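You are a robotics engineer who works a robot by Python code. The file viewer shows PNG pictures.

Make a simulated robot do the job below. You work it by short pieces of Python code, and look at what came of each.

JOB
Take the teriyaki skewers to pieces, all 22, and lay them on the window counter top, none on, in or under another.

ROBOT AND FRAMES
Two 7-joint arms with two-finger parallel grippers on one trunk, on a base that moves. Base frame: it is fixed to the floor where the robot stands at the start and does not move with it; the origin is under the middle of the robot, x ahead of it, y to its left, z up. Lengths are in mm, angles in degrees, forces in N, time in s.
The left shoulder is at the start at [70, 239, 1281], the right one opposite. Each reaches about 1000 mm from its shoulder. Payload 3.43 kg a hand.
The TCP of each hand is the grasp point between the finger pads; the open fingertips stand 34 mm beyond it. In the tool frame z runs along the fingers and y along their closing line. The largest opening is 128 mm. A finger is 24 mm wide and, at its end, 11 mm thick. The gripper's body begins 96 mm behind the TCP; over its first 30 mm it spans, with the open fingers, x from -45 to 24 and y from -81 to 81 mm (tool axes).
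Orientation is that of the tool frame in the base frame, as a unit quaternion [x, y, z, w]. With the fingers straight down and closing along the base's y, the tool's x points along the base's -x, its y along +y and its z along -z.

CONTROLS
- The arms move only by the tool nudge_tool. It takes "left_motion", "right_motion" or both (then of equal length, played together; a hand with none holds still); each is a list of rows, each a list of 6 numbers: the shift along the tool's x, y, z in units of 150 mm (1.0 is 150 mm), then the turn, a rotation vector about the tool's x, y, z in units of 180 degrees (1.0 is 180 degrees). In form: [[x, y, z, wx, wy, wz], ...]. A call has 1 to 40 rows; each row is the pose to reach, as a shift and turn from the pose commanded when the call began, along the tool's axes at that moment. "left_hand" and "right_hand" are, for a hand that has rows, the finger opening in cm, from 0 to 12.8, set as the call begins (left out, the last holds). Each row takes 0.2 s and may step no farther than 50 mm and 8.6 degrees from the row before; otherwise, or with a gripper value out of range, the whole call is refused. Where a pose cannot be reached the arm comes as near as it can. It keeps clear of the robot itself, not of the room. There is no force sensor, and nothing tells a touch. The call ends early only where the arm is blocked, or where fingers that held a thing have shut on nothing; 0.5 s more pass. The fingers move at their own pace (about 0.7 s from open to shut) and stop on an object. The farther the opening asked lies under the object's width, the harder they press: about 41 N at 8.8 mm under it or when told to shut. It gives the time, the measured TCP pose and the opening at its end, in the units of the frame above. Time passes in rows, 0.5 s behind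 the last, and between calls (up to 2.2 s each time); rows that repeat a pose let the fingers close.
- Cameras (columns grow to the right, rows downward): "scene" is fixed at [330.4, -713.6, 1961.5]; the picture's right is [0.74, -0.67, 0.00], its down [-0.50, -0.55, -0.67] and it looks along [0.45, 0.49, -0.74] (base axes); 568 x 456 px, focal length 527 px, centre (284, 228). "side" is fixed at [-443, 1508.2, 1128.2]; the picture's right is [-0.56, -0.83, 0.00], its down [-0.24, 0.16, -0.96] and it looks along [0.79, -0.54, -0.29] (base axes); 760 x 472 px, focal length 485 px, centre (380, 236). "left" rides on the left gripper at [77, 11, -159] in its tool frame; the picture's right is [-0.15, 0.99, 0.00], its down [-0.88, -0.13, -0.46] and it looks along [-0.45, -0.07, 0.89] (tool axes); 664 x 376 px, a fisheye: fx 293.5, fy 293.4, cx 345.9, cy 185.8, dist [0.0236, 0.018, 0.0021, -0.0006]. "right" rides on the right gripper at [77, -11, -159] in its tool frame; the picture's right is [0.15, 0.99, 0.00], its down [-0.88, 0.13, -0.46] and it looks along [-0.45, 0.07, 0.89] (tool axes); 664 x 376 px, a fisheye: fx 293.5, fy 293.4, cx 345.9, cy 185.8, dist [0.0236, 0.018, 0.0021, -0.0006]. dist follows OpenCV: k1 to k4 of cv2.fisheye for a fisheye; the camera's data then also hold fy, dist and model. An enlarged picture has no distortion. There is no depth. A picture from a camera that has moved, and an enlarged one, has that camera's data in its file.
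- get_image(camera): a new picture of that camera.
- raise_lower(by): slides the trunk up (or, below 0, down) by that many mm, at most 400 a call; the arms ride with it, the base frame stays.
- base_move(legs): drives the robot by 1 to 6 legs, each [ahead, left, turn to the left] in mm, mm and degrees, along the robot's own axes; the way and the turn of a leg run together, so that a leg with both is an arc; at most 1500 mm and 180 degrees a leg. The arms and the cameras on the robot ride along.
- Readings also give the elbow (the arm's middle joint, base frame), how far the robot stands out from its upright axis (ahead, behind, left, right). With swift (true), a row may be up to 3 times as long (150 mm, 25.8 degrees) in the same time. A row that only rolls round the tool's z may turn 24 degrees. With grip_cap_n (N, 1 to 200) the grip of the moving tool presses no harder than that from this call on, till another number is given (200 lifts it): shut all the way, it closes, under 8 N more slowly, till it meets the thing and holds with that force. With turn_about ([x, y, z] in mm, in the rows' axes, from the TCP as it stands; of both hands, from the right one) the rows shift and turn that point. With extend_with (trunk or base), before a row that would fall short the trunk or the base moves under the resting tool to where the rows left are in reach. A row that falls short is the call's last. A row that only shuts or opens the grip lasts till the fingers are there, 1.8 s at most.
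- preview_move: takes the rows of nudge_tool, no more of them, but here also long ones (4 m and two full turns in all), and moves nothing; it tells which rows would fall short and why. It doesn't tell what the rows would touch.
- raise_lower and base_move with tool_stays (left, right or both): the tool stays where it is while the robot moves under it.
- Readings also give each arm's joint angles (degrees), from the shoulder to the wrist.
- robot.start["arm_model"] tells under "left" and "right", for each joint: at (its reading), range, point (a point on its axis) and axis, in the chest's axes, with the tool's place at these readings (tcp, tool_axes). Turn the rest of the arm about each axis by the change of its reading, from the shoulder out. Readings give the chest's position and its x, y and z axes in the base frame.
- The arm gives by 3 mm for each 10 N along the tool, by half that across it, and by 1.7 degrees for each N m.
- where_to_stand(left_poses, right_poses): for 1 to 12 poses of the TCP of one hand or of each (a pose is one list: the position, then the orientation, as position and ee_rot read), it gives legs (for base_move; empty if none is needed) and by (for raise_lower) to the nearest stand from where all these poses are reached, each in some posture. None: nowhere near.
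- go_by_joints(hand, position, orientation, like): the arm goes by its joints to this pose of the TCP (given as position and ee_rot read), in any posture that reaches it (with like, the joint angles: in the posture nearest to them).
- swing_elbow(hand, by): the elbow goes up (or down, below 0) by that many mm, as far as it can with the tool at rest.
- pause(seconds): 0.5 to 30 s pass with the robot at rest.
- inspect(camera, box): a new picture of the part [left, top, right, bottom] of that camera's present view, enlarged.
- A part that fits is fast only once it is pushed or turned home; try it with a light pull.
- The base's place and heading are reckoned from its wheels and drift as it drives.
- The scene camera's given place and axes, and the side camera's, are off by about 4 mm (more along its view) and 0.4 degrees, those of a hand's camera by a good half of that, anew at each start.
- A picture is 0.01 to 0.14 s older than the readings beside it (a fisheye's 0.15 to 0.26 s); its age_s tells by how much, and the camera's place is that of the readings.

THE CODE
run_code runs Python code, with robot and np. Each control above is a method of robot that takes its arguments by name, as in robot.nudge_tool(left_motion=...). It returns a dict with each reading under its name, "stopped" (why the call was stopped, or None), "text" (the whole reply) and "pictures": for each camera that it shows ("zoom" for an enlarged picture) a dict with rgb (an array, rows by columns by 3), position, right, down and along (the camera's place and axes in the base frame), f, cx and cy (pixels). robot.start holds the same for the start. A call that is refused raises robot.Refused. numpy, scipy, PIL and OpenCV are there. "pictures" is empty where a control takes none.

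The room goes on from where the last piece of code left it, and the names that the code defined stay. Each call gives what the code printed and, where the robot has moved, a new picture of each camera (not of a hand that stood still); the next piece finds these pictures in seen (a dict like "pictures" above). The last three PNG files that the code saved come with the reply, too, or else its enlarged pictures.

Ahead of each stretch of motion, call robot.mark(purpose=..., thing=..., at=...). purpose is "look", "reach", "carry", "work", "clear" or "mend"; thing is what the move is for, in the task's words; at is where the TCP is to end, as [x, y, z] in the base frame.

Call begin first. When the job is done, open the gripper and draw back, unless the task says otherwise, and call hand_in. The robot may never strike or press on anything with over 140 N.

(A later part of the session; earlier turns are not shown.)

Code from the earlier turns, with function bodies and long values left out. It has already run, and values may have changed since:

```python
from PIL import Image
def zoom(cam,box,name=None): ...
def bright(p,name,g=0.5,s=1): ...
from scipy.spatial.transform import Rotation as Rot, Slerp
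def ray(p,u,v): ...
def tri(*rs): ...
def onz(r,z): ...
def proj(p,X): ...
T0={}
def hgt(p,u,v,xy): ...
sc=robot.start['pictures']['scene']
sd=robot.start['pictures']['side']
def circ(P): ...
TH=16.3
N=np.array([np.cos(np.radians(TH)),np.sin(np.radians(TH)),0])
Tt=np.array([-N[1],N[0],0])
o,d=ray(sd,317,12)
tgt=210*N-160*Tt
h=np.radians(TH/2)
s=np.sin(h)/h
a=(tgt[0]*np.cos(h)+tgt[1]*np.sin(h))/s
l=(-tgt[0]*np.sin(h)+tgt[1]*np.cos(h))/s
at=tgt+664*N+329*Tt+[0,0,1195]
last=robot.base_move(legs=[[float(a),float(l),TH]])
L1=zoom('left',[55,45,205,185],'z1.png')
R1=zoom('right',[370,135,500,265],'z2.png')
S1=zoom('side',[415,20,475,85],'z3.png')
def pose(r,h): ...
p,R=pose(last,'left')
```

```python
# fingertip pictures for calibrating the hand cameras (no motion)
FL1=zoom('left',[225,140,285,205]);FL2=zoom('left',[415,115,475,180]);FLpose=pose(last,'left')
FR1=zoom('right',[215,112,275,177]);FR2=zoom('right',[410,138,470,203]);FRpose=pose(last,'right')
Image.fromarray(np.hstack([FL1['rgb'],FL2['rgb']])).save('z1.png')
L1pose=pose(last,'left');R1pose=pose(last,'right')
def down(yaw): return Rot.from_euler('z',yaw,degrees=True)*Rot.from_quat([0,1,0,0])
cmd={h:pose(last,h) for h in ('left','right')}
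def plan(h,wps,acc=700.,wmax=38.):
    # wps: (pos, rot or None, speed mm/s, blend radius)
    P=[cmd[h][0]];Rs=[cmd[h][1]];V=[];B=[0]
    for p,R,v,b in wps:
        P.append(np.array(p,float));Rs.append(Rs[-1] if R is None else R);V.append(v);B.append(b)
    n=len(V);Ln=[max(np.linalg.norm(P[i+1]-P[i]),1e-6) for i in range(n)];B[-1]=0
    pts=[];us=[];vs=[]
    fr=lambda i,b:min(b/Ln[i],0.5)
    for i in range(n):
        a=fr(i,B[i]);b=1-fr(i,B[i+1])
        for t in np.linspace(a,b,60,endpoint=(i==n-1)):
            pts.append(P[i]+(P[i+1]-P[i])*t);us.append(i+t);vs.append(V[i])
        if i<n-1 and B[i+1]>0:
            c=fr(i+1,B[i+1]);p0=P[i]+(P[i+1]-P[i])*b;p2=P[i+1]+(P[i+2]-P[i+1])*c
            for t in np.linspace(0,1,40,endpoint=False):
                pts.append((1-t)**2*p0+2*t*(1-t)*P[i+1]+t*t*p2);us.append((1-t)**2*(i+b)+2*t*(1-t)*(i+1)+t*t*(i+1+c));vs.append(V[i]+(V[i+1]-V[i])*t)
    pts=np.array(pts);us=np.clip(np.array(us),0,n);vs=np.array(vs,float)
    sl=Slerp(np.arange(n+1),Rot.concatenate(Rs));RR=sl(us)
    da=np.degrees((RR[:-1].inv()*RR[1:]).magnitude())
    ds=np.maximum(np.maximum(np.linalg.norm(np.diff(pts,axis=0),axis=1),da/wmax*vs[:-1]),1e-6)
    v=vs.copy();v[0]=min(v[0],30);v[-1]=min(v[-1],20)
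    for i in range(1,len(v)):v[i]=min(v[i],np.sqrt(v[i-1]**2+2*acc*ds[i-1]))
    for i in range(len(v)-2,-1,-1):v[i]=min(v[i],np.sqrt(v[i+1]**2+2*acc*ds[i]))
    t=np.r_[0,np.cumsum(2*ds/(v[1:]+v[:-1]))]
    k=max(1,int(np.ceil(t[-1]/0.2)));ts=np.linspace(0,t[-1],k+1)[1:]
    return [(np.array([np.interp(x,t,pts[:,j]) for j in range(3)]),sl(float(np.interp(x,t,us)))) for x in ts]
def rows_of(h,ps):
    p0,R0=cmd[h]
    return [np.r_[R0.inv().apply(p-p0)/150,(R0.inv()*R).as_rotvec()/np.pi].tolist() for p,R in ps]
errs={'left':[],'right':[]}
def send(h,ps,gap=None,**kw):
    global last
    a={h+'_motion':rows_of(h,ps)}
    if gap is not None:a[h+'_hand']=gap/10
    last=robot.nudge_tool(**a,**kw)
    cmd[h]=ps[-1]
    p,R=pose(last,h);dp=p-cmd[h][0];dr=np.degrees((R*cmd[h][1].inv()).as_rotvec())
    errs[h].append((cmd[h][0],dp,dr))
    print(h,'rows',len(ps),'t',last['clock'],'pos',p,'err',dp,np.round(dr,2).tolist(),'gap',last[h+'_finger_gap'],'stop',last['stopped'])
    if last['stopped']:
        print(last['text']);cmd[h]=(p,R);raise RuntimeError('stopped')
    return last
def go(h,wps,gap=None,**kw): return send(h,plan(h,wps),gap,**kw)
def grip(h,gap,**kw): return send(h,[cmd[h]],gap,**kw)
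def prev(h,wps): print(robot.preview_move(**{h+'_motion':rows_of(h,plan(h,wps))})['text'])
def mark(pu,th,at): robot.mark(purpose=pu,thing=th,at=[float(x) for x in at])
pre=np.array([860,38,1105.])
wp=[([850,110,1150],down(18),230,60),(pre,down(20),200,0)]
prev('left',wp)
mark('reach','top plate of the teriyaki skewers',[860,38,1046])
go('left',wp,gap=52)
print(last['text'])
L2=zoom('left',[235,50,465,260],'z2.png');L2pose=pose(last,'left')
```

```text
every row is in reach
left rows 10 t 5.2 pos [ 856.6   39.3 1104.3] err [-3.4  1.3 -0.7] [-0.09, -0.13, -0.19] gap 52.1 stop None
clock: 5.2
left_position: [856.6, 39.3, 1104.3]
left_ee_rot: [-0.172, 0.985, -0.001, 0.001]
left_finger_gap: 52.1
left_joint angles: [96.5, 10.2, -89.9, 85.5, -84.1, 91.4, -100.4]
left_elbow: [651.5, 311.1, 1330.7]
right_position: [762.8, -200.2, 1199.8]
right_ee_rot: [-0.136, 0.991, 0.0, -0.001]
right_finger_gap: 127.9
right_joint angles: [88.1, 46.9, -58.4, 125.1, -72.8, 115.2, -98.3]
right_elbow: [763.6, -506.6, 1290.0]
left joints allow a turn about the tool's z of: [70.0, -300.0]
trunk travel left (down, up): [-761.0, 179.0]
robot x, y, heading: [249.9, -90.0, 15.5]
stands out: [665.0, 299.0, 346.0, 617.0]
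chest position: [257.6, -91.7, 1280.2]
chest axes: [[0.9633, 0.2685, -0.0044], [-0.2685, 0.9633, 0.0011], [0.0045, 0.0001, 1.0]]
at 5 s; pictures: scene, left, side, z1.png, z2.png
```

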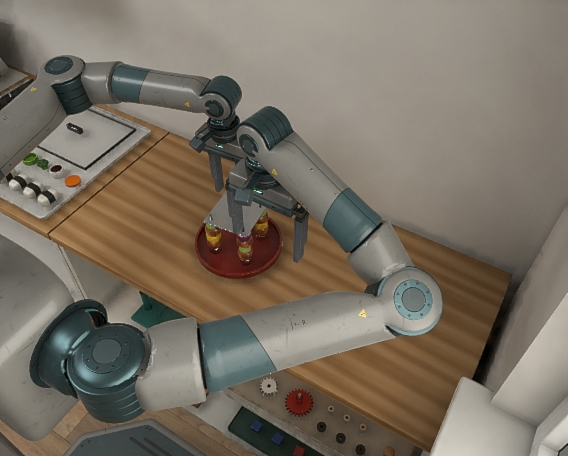

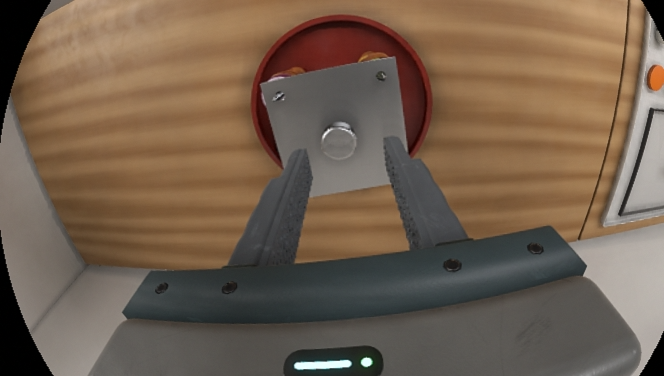

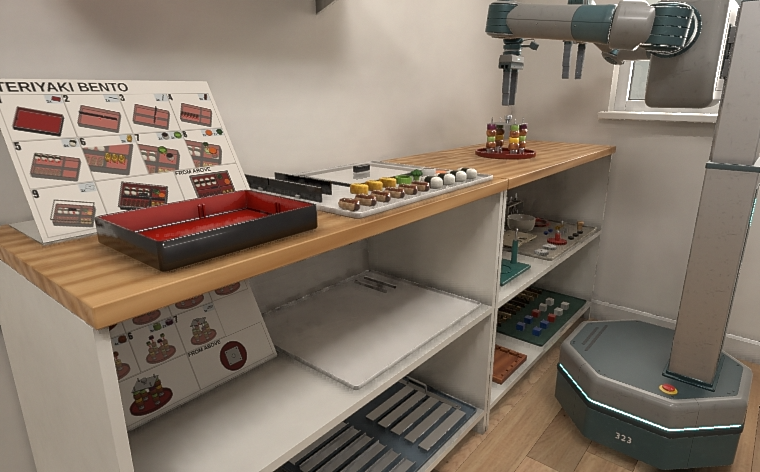

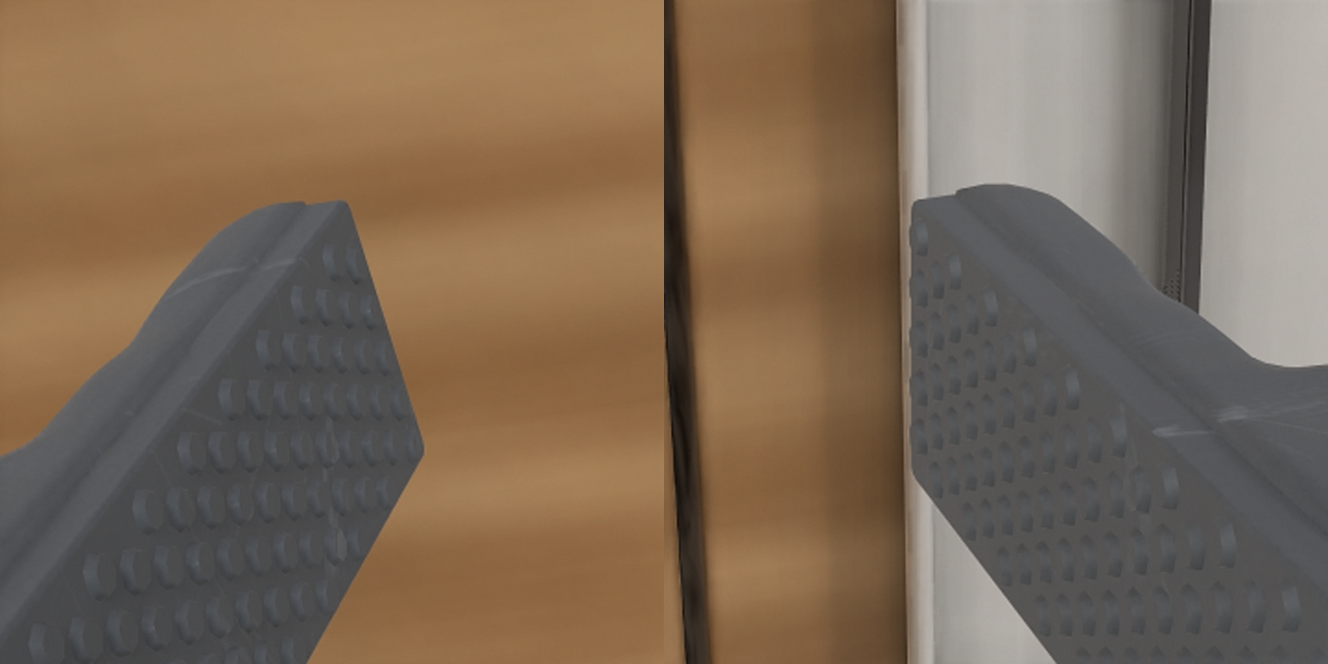

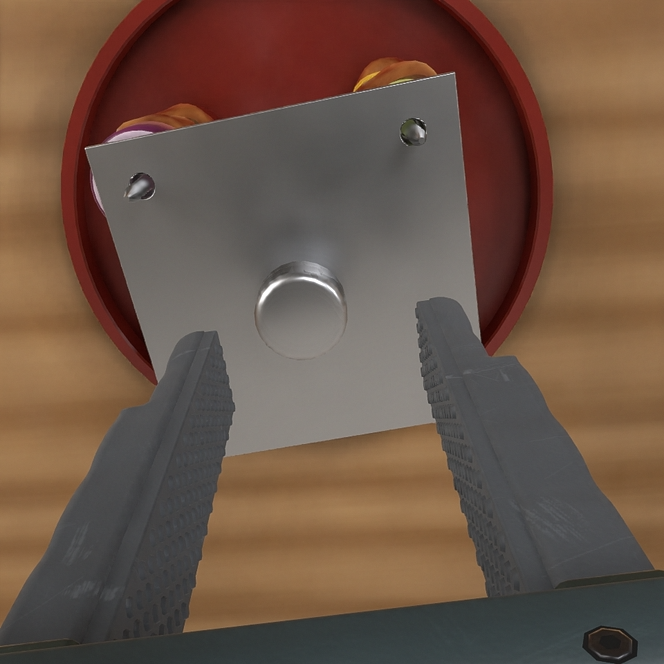

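```python
def zoom(cam,box,name=None):
    r=robot.inspect(camera=cam,box=box)
    p=dict(r['pictures']['zoom'])
    try: p['poses']={h:pose(r,h) for h in ('left','right')}
    except Exception as e: p['poses']={h:pose(last,h) for h in ('left','right')}
    if name: Image.fromarray(p['rgb']).save(name)
    return p
r=robot.get_image(camera='left');print(r['text'])
pl=r['pictures']['left'];p,R=L2pose
print(R.inv().apply(pl['position']-p),R.inv().apply(L2['position']-p),FLpose[1].inv().apply(L1['position']-FLpose[0]))
np.set_printoptions(precision=3);print([R.inv().apply(pl[k]) for k in ('right','down','along')]);np.set_printoptions(precision=1)
def intool(pic,ps,u,v,z=34):
    o,d=ray(pic,u,v);p,R=ps;return onz((R.inv().apply(o-p),R.inv().apply(d)),z)
for pic,ps,uvs in [(FL1,FLpose,[(346,202),(424,452)]),(FL2,FLpose,[(248,202),(248,474)]),(L2,L2pose,[(217,331),(235,405),(416,302),(418,380)])]:
    for uv in uvs: print(intool(pic,ps,*uv))
for k,a,b in [('cC',(144,357),(85,148)),('cD',(337,290),(455,73)),('Ch',(189,377),(141,186)),('Dh',(331,329),(413,132)),('knob',(267,448),(301,319))]:
    print(k,tri(ray(L1,*a),ray(L2,*b)),T0[k])
a=onz(ray(L2,141,186),1002);b=onz(ray(L2,413,132),1002);print(a,b,np.linalg.norm(a-b))
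S2=zoom('side',[472,80,552,160],'z1.png')
print(proj(S2,[p+R.apply([x,y,34]) for x in (-12,12) for y in (-26,26)]))
L2b=zoom('left',[235,0,450,200],'z2.png')
```

```text
taken
[  77.4   10.7 -159.9] [  77.4   10.7 -159.9] [  76.1   11.2 -159.5]
[array([-0.146,  0.989, -0.   ]), array([-0.879, -0.13 , -0.458]), array([-0.453, -0.067,  0.889])]
[ 10.2 -65.3  34. ]
[-13.5 -65.3  34. ]
[10.4 66.4 34. ]
[-13.3  66.4  34. ]
[ 11.6 -27.   34. ]
[-11.1 -26.6  34. ]
[11.9 27.3 34. ]
[-10.9  25.9  34. ]
cC (array([ 831.6,  -45.3, 1004. ]), [5.057344723811411, 5.057344723811392]) [ 826.6  -35.1 1001.2]
cD (array([ 785.3,   67.2, 1004.9]), [4.264720959069984, 4.264720959070072]) [ 779.8   75.6 1001.6]
Ch (array([ 839.9,  -26.4, 1003.6]), [4.798904017007626, 4.798904017007535]) [ 834.   -15.7 1001.5]
Dh (array([ 804.8,   58.6, 1005.4]), [4.4502338293093535, 4.450233829309217]) [ 798.9   67.6 1001.9]
knob (array([ 864. ,   33.6, 1032.9]), [3.7956539136161744, 3.7956539136160896]) [ 858.5   43.  1030. ]
[ 835.3  -27.1 1002. ] [ 800.6   58.4 1002. ] 92.24632505586969
[[364.  141.4]
 [332.6 143.7]
 [399.6 142.2]
 [368.8 144.5]]
at 5 s; pictures: z1.png, z2.png
```

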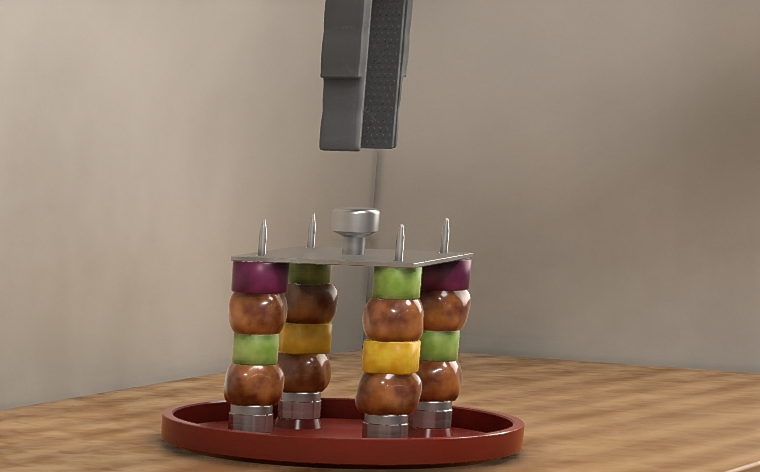

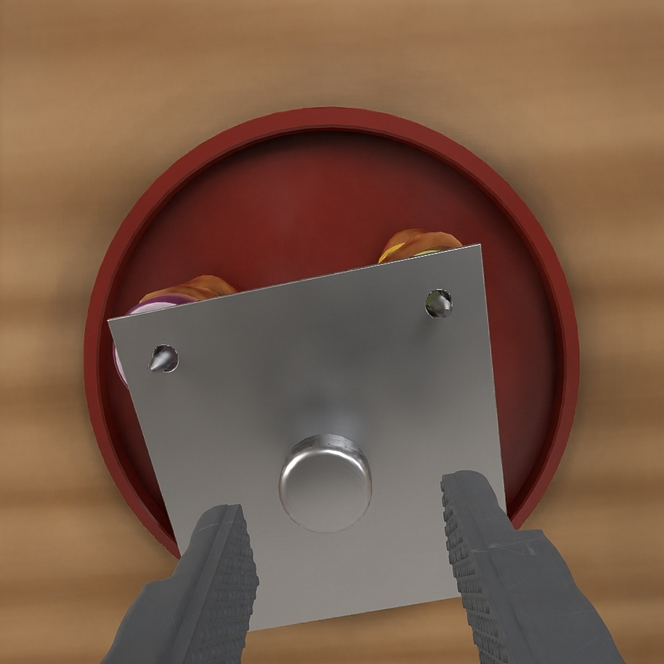

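```python
ZC=880.
for z in (1006,1008):
    a=onz(ray(L2,141,186),z);b=onz(ray(L2,413,132),z);u=(b-a)/np.linalg.norm(b-a);w=np.array([u[1],-u[0],0])
    print(a,b,np.linalg.norm(a-b),(a+b)/2+w*np.linalg.norm(a-b)/2,np.degrees(np.arctan2(w[1],w[0])))
    a=onz(ray(L2,85,148),z);b=onz(ray(L2,455,73),z);c=onz(ray(L2,330,439),z);u=(b-a)/np.linalg.norm(b-a);w=np.array([u[1],-u[0],0])
    print(np.linalg.norm(a-b),(c-a)@w,(a+b)/2+w*((c-a)@w)/2)
print(circ([onz(ray(L2,*uv),1032) for uv in [(255,315),(347,313),(303,360),(268,346),(335,345)]]))
print(circ([onz(ray(L2b,*uv),900) for uv in [(84,360),(330,107),(580,355),(179,556),(515,526),(155,183),(505,178)]]))
CT=np.array([860,32.,0])
def ct(n,t,z): return CT+n*N+t*Tt+np.array([0,0,z])
for uv in [(628,5),(608,235)]:
    x=onz(ray(pl,*uv),ZC)-CT;print('seam',x@N,x@Tt)
cmd['left']=pose(last,'left');cmd['right']=pose(last,'right')
for q in [ct(120,340,925),ct(110,320,925),ct(50,-40,945),ct(50,-40,1085),ct(-180,200,920),ct(-180,420,920)]:
    print(q,robot.preview_move(left_motion=rows_of('left',[(q,down(16.3))]))['text'])
```

```text
[ 834.5  -26.3 1006. ] [ 800.3   57.9 1006. ] 90.83798421532205 [ 859.5   32.9 1006. ] 22.08334165765995
120.26270040033788 120.08127225565605 [ 859.3   33.  1006. ]
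[ 834.   -25.9 1008. ] [ 800.2   57.6 1008. ] 90.13381379504824 [ 858.9   32.8 1008. ] 22.083341657659975
119.33043140498638 119.15040968003085 [ 858.7   33.  1008. ]
(array([859.7,  33.2]), np.float64(14.859869400297985), array([-0. ,  0.1,  0.1, -0. , -0.1]))
(array([858.3,  32.9]), np.float64(115.77453996977717), array([ 0.5, -0.5,  0.8,  0.3, -1. , -0.6,  0.5]))
seam -166.13971104674457 470.57374896963756
seam 290.0653850960358 566.4247251189005
[879.7 392.  925. ] every row is in reach
[875.8 370.  925. ] every row is in reach
[919.2   7.6 945. ] every row is in reach
[ 919.2    7.6 1085. ] every row is in reach
[631.1 173.4 920. ] every row is in reach
[569.4 384.6 920. ] every row is in reach
at 5 s; pictures: scene, side
```

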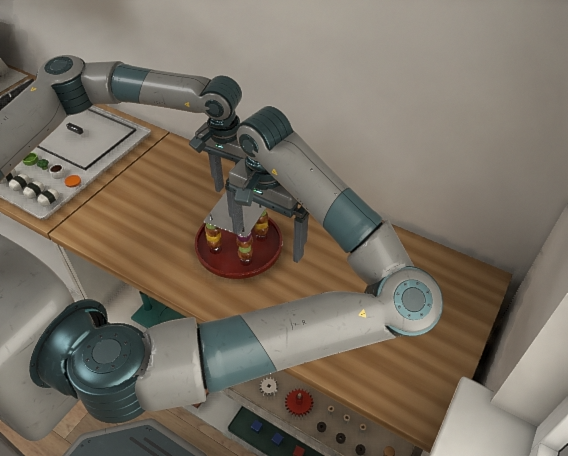

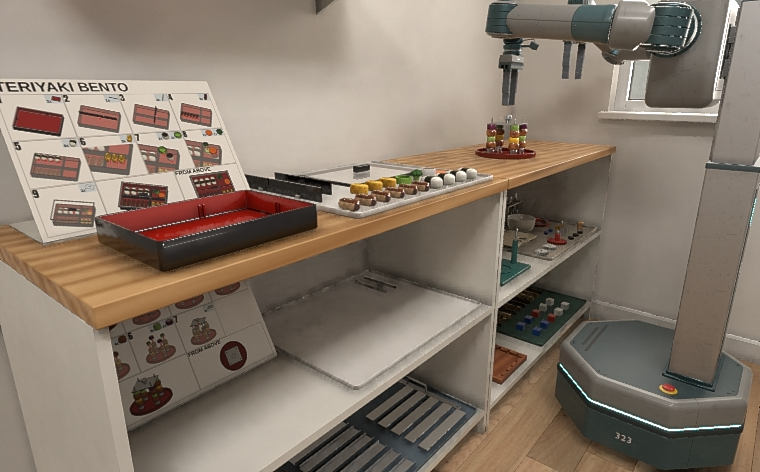

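```python
CT=np.array([859.4,33.,0])
g=CT+[0,0,1049]
mark('reach','top plate of the teriyaki skewers',g)
go('left',[(CT+[0,0,1078],down(20),140,10),(g,down(20),110,0)])
grip('left',0,grip_cap_n=25)
PL=ct(130,310,ZC+45)
mark('carry','top plate of the teriyaki skewers',PL)
go('left',[(g+[0,0,8],None,30,0)])
S=zoom('side',[472,80,552,160],'z1.png')
L3=zoom('left',[235,40,465,260],'z2.png')
```

```text
left rows 3 t 6.4 pos [ 861.4   32.2 1052.7] err [ 2.  -0.8  3.7] [0.02, -0.11, -0.08] gap 52.1 stop None
left rows 1 t 7.5 pos [ 861.1   32.4 1052.2] err [ 1.7 -0.6  3.2] [0.0, 0.0, -0.08] gap 29.2 stop None
left rows 2 t 8.7 pos [ 859.9   30.7 1060.5] err [ 0.5 -2.3  3.5] [0.09, 0.13, -0.08] gap 29.2 stop None
at 9 s; pictures: scene, left, side, z1.png, z2.png
```

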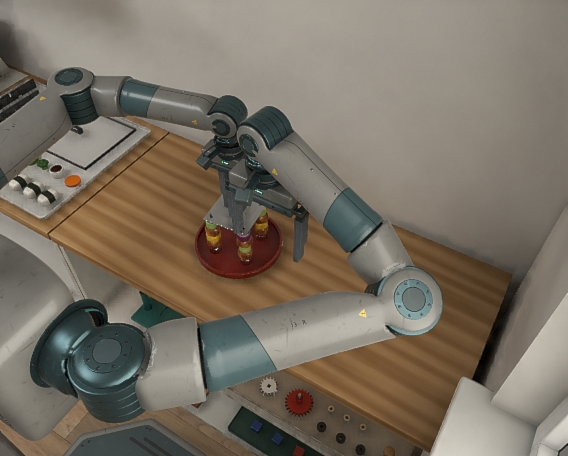

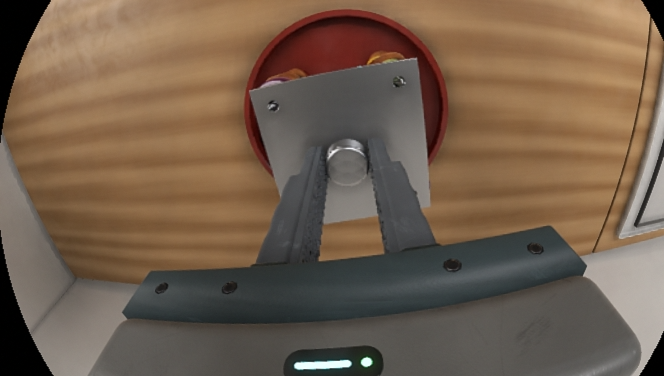

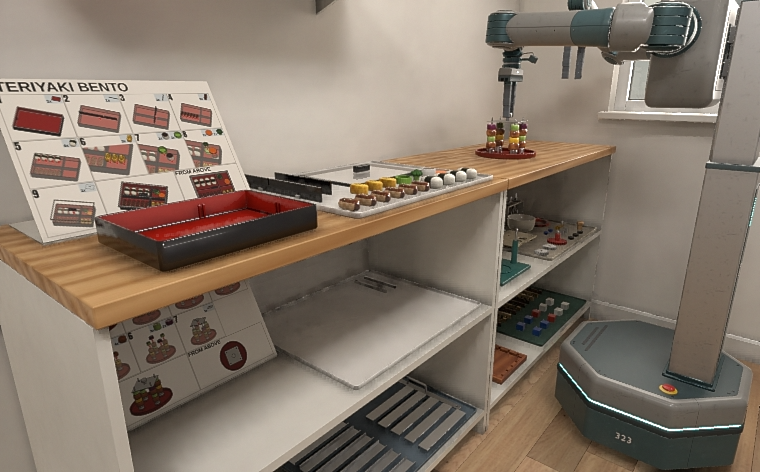

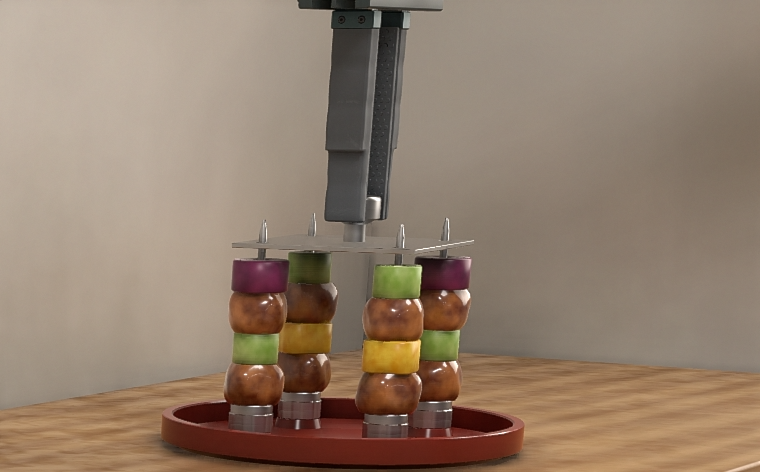

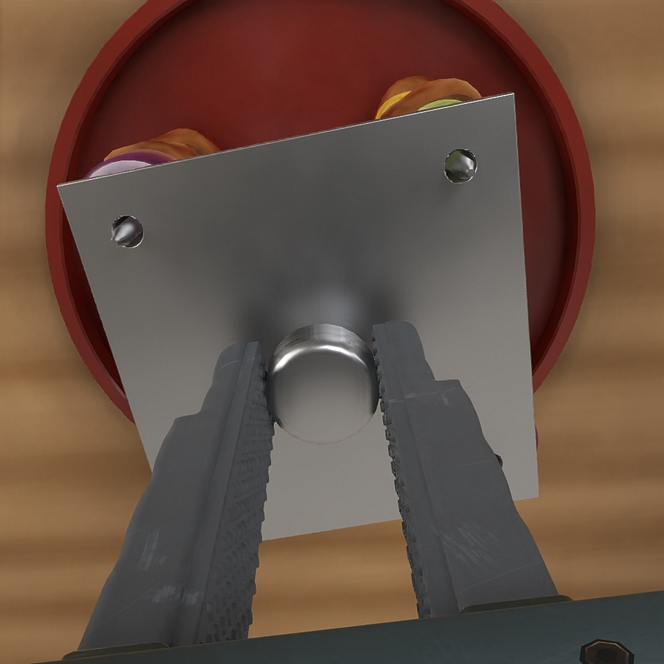

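```python
def sync(h,k=0.6):
    _,dp,dr=errs[h][-1]
    cmd[h]=(cmd[h][0]+k*dp,Rot.from_rotvec(np.radians(dr)*k*0.5)*cmd[h][1])
cmd['left']=(cmd['left'][0]+[1.2,-1.0,3.0],cmd['left'][1])
ZC=881.
PL=ct(125,315,ZC+48)
p=cmd['left'][0]
mark('carry','top plate of the teriyaki skewers',PL)
go('left',[([p[0],p[1],1105],None,100,18),(ct(70,190,1100),down(17),230,60),(PL+[0,0,70],down(16.3),230,40),(PL+[0,0,10],None,150,0),(PL,None,35,0)])
S=zoom('side',[385,110,475,180],'z1.png')
L4=zoom('left',[215,40,485,280],'z2.png')
L4b=zoom('left',[0,40,160,220],'z3.png')
```

```text
left rows 14 t 11.2 pos [ 882.9  318.  1038.2] err [ -8.1 -52.4 109.2] [-0.19, -0.26, 0.38] gap 0.0 stop stopped in row 10 (left hand): the held thing left the tool; the commanded pose is now the measured one
clock: 11.2
left_position: [882.9, 318.0, 1038.2]
left_ee_rot: [-0.145, 0.989, -0.002, 0.002]
left_finger_gap: 0.0
left_joint angles: [91.4, 32.3, -92.6, 76.9, -88.5, 88.0, -134.4]
left_elbow: [567.2, 453.8, 1286.4]
right_position: [762.4, -199.7, 1200.1]
right_ee_rot: [-0.136, 0.991, 0.0, -0.001]
right_finger_gap: 127.9
right_joint angles: [88.4, 46.9, -58.2, 125.0, -72.4, 115.3, -98.3]
right_elbow: [762.8, -502.9, 1286.4]
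left joints allow a turn about the tool's z of: [30.0, -310.0]
trunk travel left (down, up): [-758.0, 182.0]
robot x, y, heading: [249.9, -90.0, 15.5]
stands out: [773.0, 299.0, 516.0, 616.0]
chest position: [257.3, -91.1, 1279.0]
chest axes: [[0.9633, 0.2685, -0.0043], [-0.2685, 0.9633, 0.0005], [0.0042, 0.0007, 1.0]]
stopped in row 10 (left hand): the held thing left the tool; the commanded pose is now the measured one
Traceback (most recent call last):
  File "code15", line 10, in <module>
    go('left',[([p[0],p[1],1105],None,100,18),(ct(70,190,1100),down(17),230,60),(PL+[0,0,70],down(16.3),230,40),(PL+[0,0,10],None,150,0),(PL,None,35,0)])
    ~~^^^^^^^^^^^^^^^^^^^^^^^^^^^^^^^^^^^^^^^^^^^^^^^^^^^^^^^^^^^^^^^^^^^^^^^^^^^^^^^^^^^^^^^^^^^^^^^^^^^^^^^^^^^^^^^^^^^^^^^^^^^^^^^^^^^^^^^^^^^^^^^^^^^
  File "code11", line 51, in go
    def go(h,wps,gap=None,**kw): return send(h,plan(h,wps),gap,**kw)
                                        ~~~~^^^^^^^^^^^^^^^^^^^^^^^^
  File "code11", line 49, in send
    print(last['text']);cmd[h]=(p,R);raise RuntimeError('stopped')
                                     ^^^^^^^^^^^^^^^^^^^^^^^^^^^^^
RuntimeError: stopped
at 12 s; pictures: scene, left, side
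```

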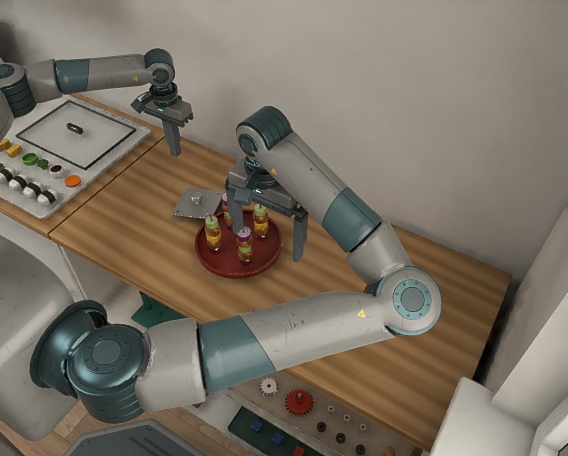

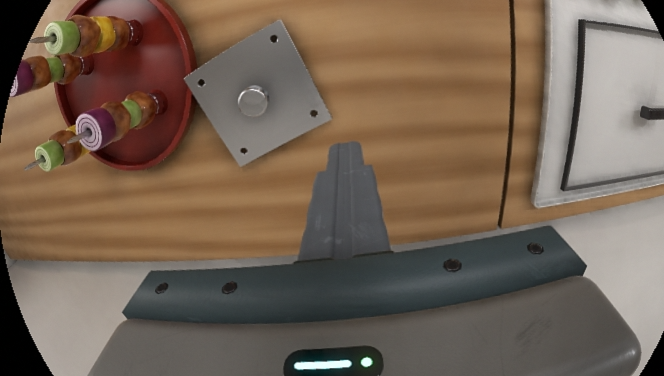

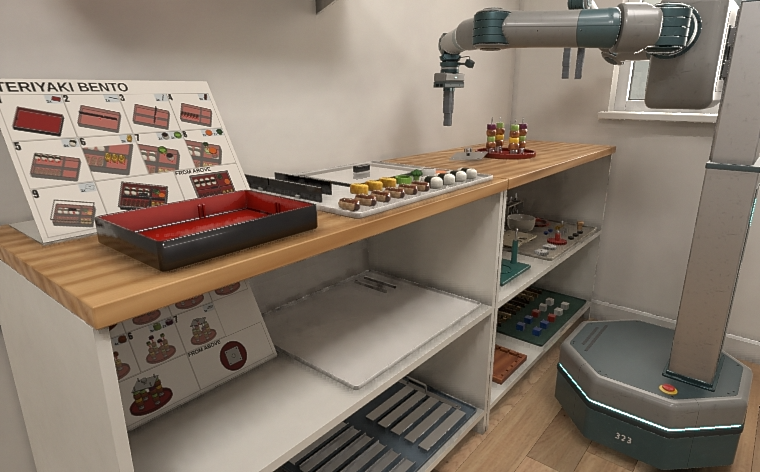

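```python
S=zoom('side',[440,105,545,170],'z1.png')
L4=zoom('left',[160,5,350,180],'z2.png')
C4=zoom('scene',[160,175,290,285],'z3.png')
L4b=zoom('left',[0,0,200,190])
sv=cmd['left'];cmd['left']=(p,down(20))
for q,R in plan('left',[([p[0],p[1],1105],None,100,18),(ct(70,190,1100),down(17),230,60),(PL+[0,0,70],down(16.3),230,40),(PL+[0,0,10],None,150,0),(PL,None,35,0)]):print(q)
cmd['left']=sv
print([proj(C4,T0[k])[0] for k in 'ABCD'],[proj(S,T0[k])[0] for k in 'ABCD'])
```

```text
[ 860.6   32.  1076.1]
[ 860.7   34.1 1097.2]
[ 863.1   71.3 1104. ]
[ 865.9  116.4 1102.9]
[ 868.7  161.4 1101.8]
[ 871.7  206.2 1098.2]
[ 875.6  249.  1084.6]
[ 880.1  287.2 1061.1]
[ 884.8  323.2 1034.3]
[ 889.1  356.2 1006.3]
[890.9 370.1 974.5]
[891.  370.4 946.2]
[891.  370.4 935.7]
[891.  370.4 929. ]
[array([297.8,  63.8]), array([428.3, 108.2]), array([359.4, 208.3]), array([223.6, 160.1])] [array([378. ,  85.6]), array([438. ,  79.5]), array([602.9,  84.8]), array([547.3,  92.1])]
at 12 s; pictures: z1.png, z2.png, z3.png
```

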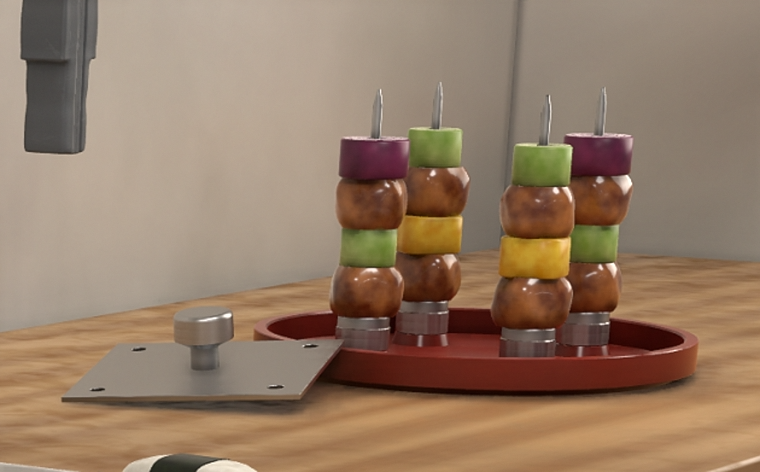

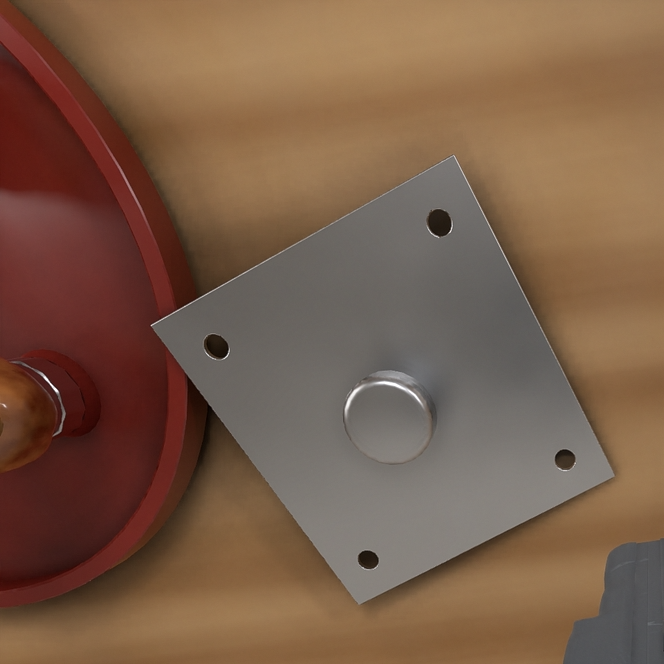

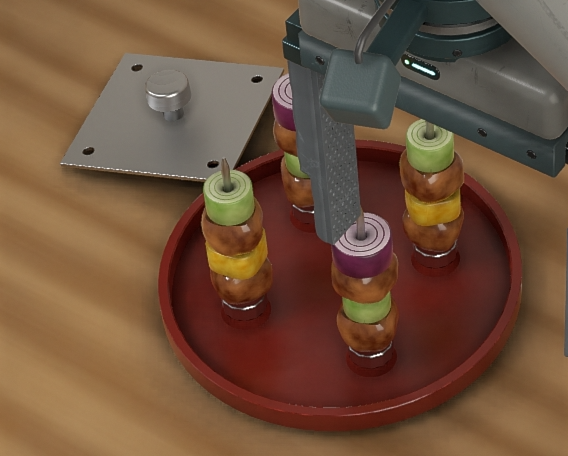

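```python
from scipy.optimize import least_squares
print('knob in tool before',circ([intool(L3,L3['poses']['left'],*uv,z=20) for uv in [(271,392),(379,388),(326,444),(287,428),(364,427)]]))
M=np.array([[-60,-60,0],[-60,60,0],[60,60,0],[60,-60,0],[-45,-45,0],[-45,45,0],[45,45,0],[45,-45,0]],float)
uv=np.array([(151,325),(455,155),(615,476),(360,604),(217,346),(439,222),(565,460),(368,560)],float)
f=lambda x:(proj(L4,Rot.from_rotvec(x[3:]).apply(M)+x[:3])-uv).ravel()
s=least_squares(f,[850,230,890,0,0,0.6]);Rp=Rot.from_rotvec(s.x[3:]);pp=s.x[:3]
nz=Rp.apply([0,0,1])
print(pp,nz.round(3).tolist(),Rp.as_euler('zyx',degrees=True),s.fun);print(Rp.apply(M[:4])+pp)
print(proj(L4,pp+nz*28))
# check with side camera
for a,b in [((615,476),(62,398)),((455,155),(300,397)),((151,325),(342,340)),((360,604),(119,343))]:
    o,d=ray(S,*b);print(tri(ray(L4,*a),(o+[0,-8,4.6],d)))
for k,a in zip('ABCD',[(0,0)]*4):pass
Image.fromarray(L4b['rgb']).resize((1328,1328),Image.LANCZOS).save('z1.png')
print((pp-CT)@N,(pp-CT)@Tt)
```

```text
knob in tool before (array([-1.7,  2.9]), np.float64(14.117116309800707), array([ 0.1,  0.1,  0.2, -0.2, -0.2]))
[868.9 221.4 893.8] [0.005, 0.123, 0.992] [33.2  0.3 -7.1] [-0.  -0.1 -0.6 -1.   0.6  0.1 -1.2  0.5  0.2  0.5  0.7  1.3 -0.2 -0.4
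  0.5 -1. ]
[[851.6 138.9 904.2]
 [785.9 238.6 892.2]
 [886.3 303.8 883.5]
 [952.  204.1 895.5]]
[[387.7 422.2]]
(array([885.6, 302.9, 883.3]), [0.9445762091699996, 0.9445762091701068])
(array([785.4, 237.7, 890. ]), [0.8543831050683006, 0.8543831050684159])
(array([851.9, 139.4, 904.3]), [0.4428235463100985, 0.4428235463101557])
(array([950.6, 204.8, 897. ]), [0.4764294024708004, 0.4764294024708088])
62.0151385596468 178.10735182048433
at 12 s; pictures: z1.png
```

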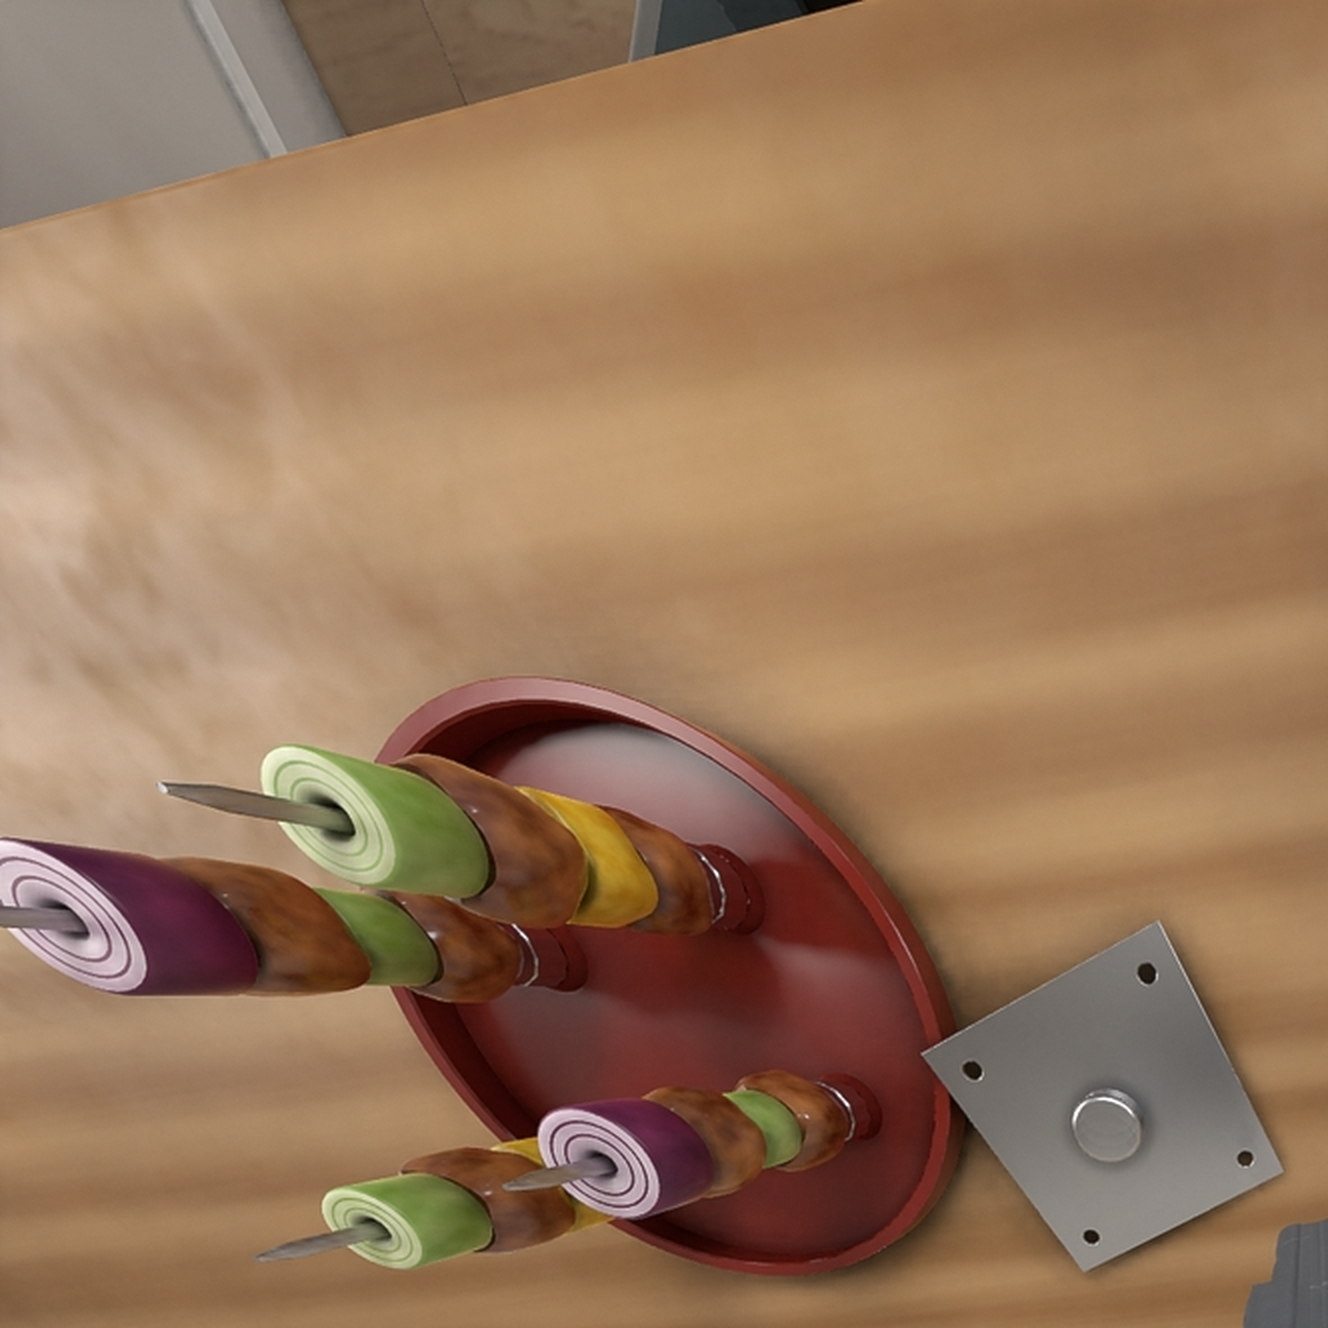

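```python
CAMT={}
for h in ('left','right'):
    pic=robot.start['pictures'][h];p_,R_=pose(robot.start,h)
    sg=1 if h=='left' else -1
    Rc=Rot.from_matrix(np.array([[-0.146*sg,0.9893,0],[-0.8792,-0.1298*sg,-0.458],[-0.4531,-0.0669*sg,0.889]]).T)
    Rw=Rot.from_matrix(np.array([pic['right'],pic['down'],pic['along']]).T)*Rc.inv()
    CAMT[h]=(Rw.inv().apply(pic['position']-p_),Rc);print(CAMT[h][0],np.degrees((Rw*R_.inv()).as_rotvec()).round(2).tolist())
def now(h):
    pic=robot.get_image(camera=h)['pictures'][h]
    Rw=Rot.from_matrix(np.array([pic['right'],pic['down'],pic['along']]).T)*CAMT[h][1].inv()
    return pic['position']-Rw.apply(CAMT[h][0]),Rw
def zoom(cam,box,name=None):
    p=dict(robot.inspect(camera=cam,box=box)['pictures']['zoom'])
    if cam in CAMT:p['pose']=now(cam)
    if name: Image.fromarray(p['rgb']).save(name)
    return p
print(now('left')[0],cmd['left'][0])
cmd['left']=now('left')
ax=np.cross([0,0,1],nz);Rg=Rot.from_rotvec(ax/np.linalg.norm(ax)*np.arccos(nz[2]))*down(24)
g=pp+nz*38.5
mark('mend','top plate of the teriyaki skewers',g)
go('left',[(pp+nz*105,Rg,170,30),(pp+nz*60,None,110,0),(g,None,60,0)],gap=54)
print(now('left')[0],g)
L5=zoom('left',[235,40,465,260],'z1.png')
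S=zoom('side',[440,105,545,170],'z2.png')
```

```text
[  75.3   11.1 -159.9] [-0.1, 0.07, -0.13]
[  76.8  -11.5 -159.4] [-0.04, 0.13, -0.05]
[ 880.8  318.1 1036.6] [ 882.9  318.  1038.2]
left rows 7 t 13.9 pos [870.6 226.8 933.4] err [1.5 0.7 1.4] [-0.1, -0.19, 0.07] gap 53.9 stop None
[870.5 226.4 932.6] [869.1 226.1 932. ]
at 14 s; pictures: scene, left, side, z1.png, z2.png
```

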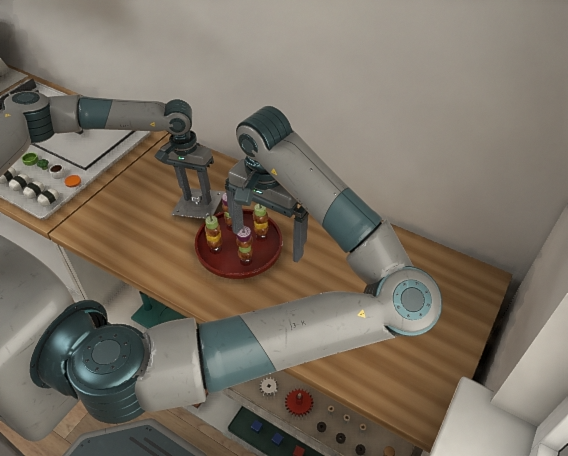

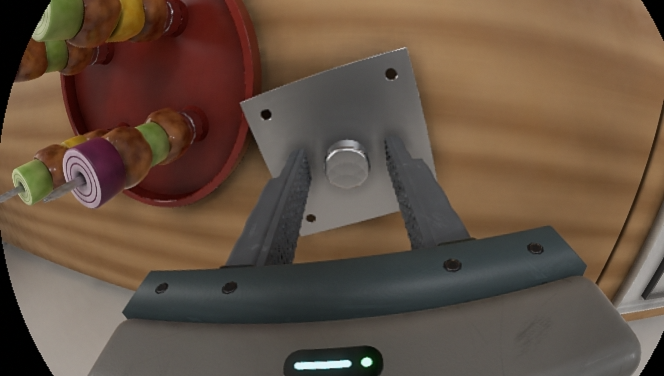

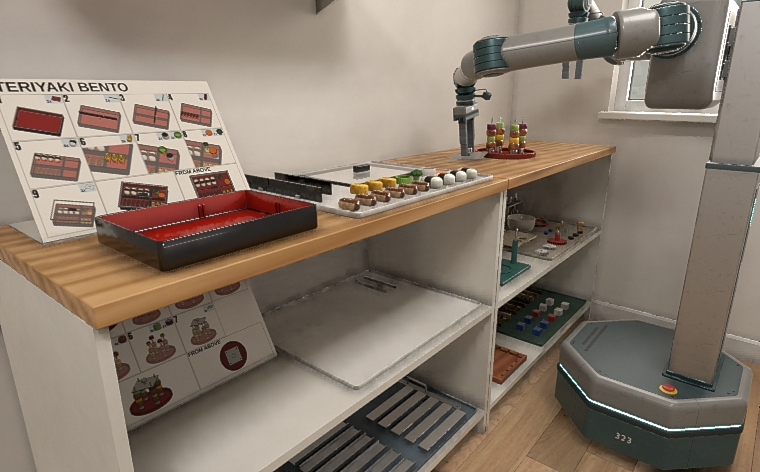

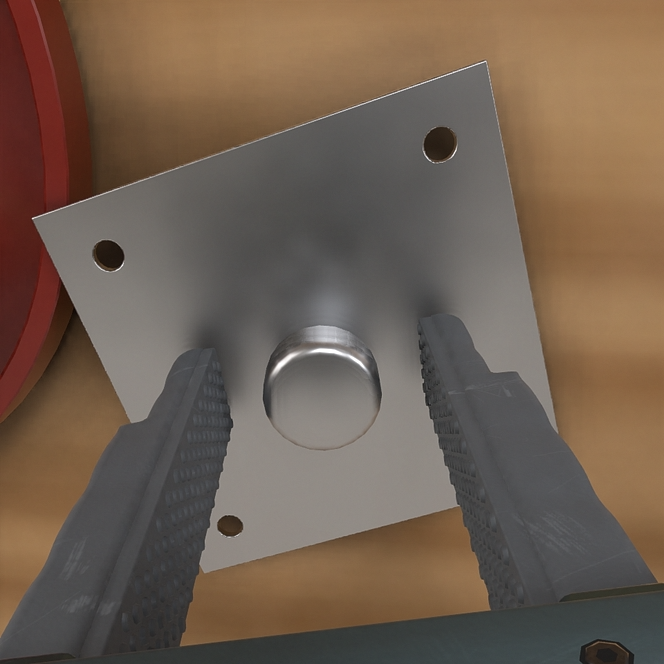

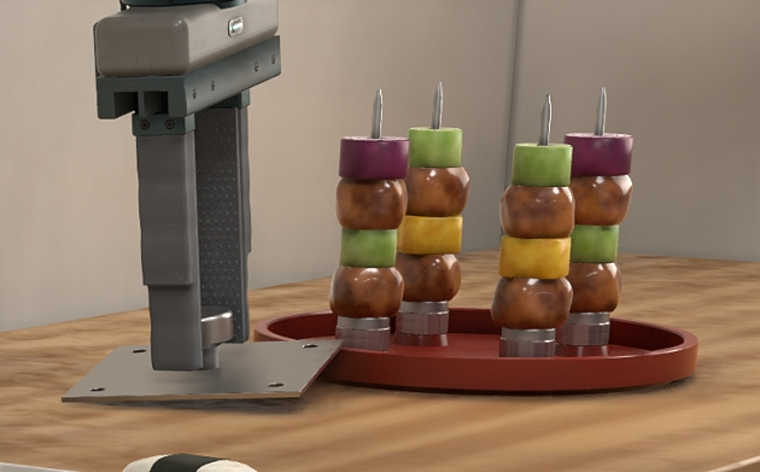

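```python
CAMT['left']=(np.array([76.8,11.2,-159.4]),CAMT['left'][1]);CAMT['right']=(np.array([76.8,-11.2,-159.4]),CAMT['right'][1])
grip('left',0,grip_cap_n=200)
sync('left')
p=cmd['left'][0]
ZC=881.3
PL=ct(125,320,ZC+41)
mark('carry','top plate of the teriyaki skewers',PL)
go('left',[(p+[0,8,30],None,80,15),(PL+[0,0,35],down(14),140,20),(PL+[0,0,8],None,80,0),(PL,None,30,0)])
S=zoom('side',[400,115,490,180],'z1.png')
L6=zoom('left',[215,20,485,260],'z2.png')
L6b=zoom('left',[0,0,170,190],'z3.png')
```

```text
left rows 1 t 14.7 pos [870.5 226.9 933.4] err [1.4 0.8 1.4] [-0.01, -0.06, -0.05] gap 28.9 stop None
left rows 10 t 17.2 pos [889.9 375.5 924.3] err [0.3 0.3 2. ] [0.01, -0.11, -0.11] gap 28.9 stop None
at 17 s; pictures: scene, left, side, z1.png, z2.png, z3.png
```

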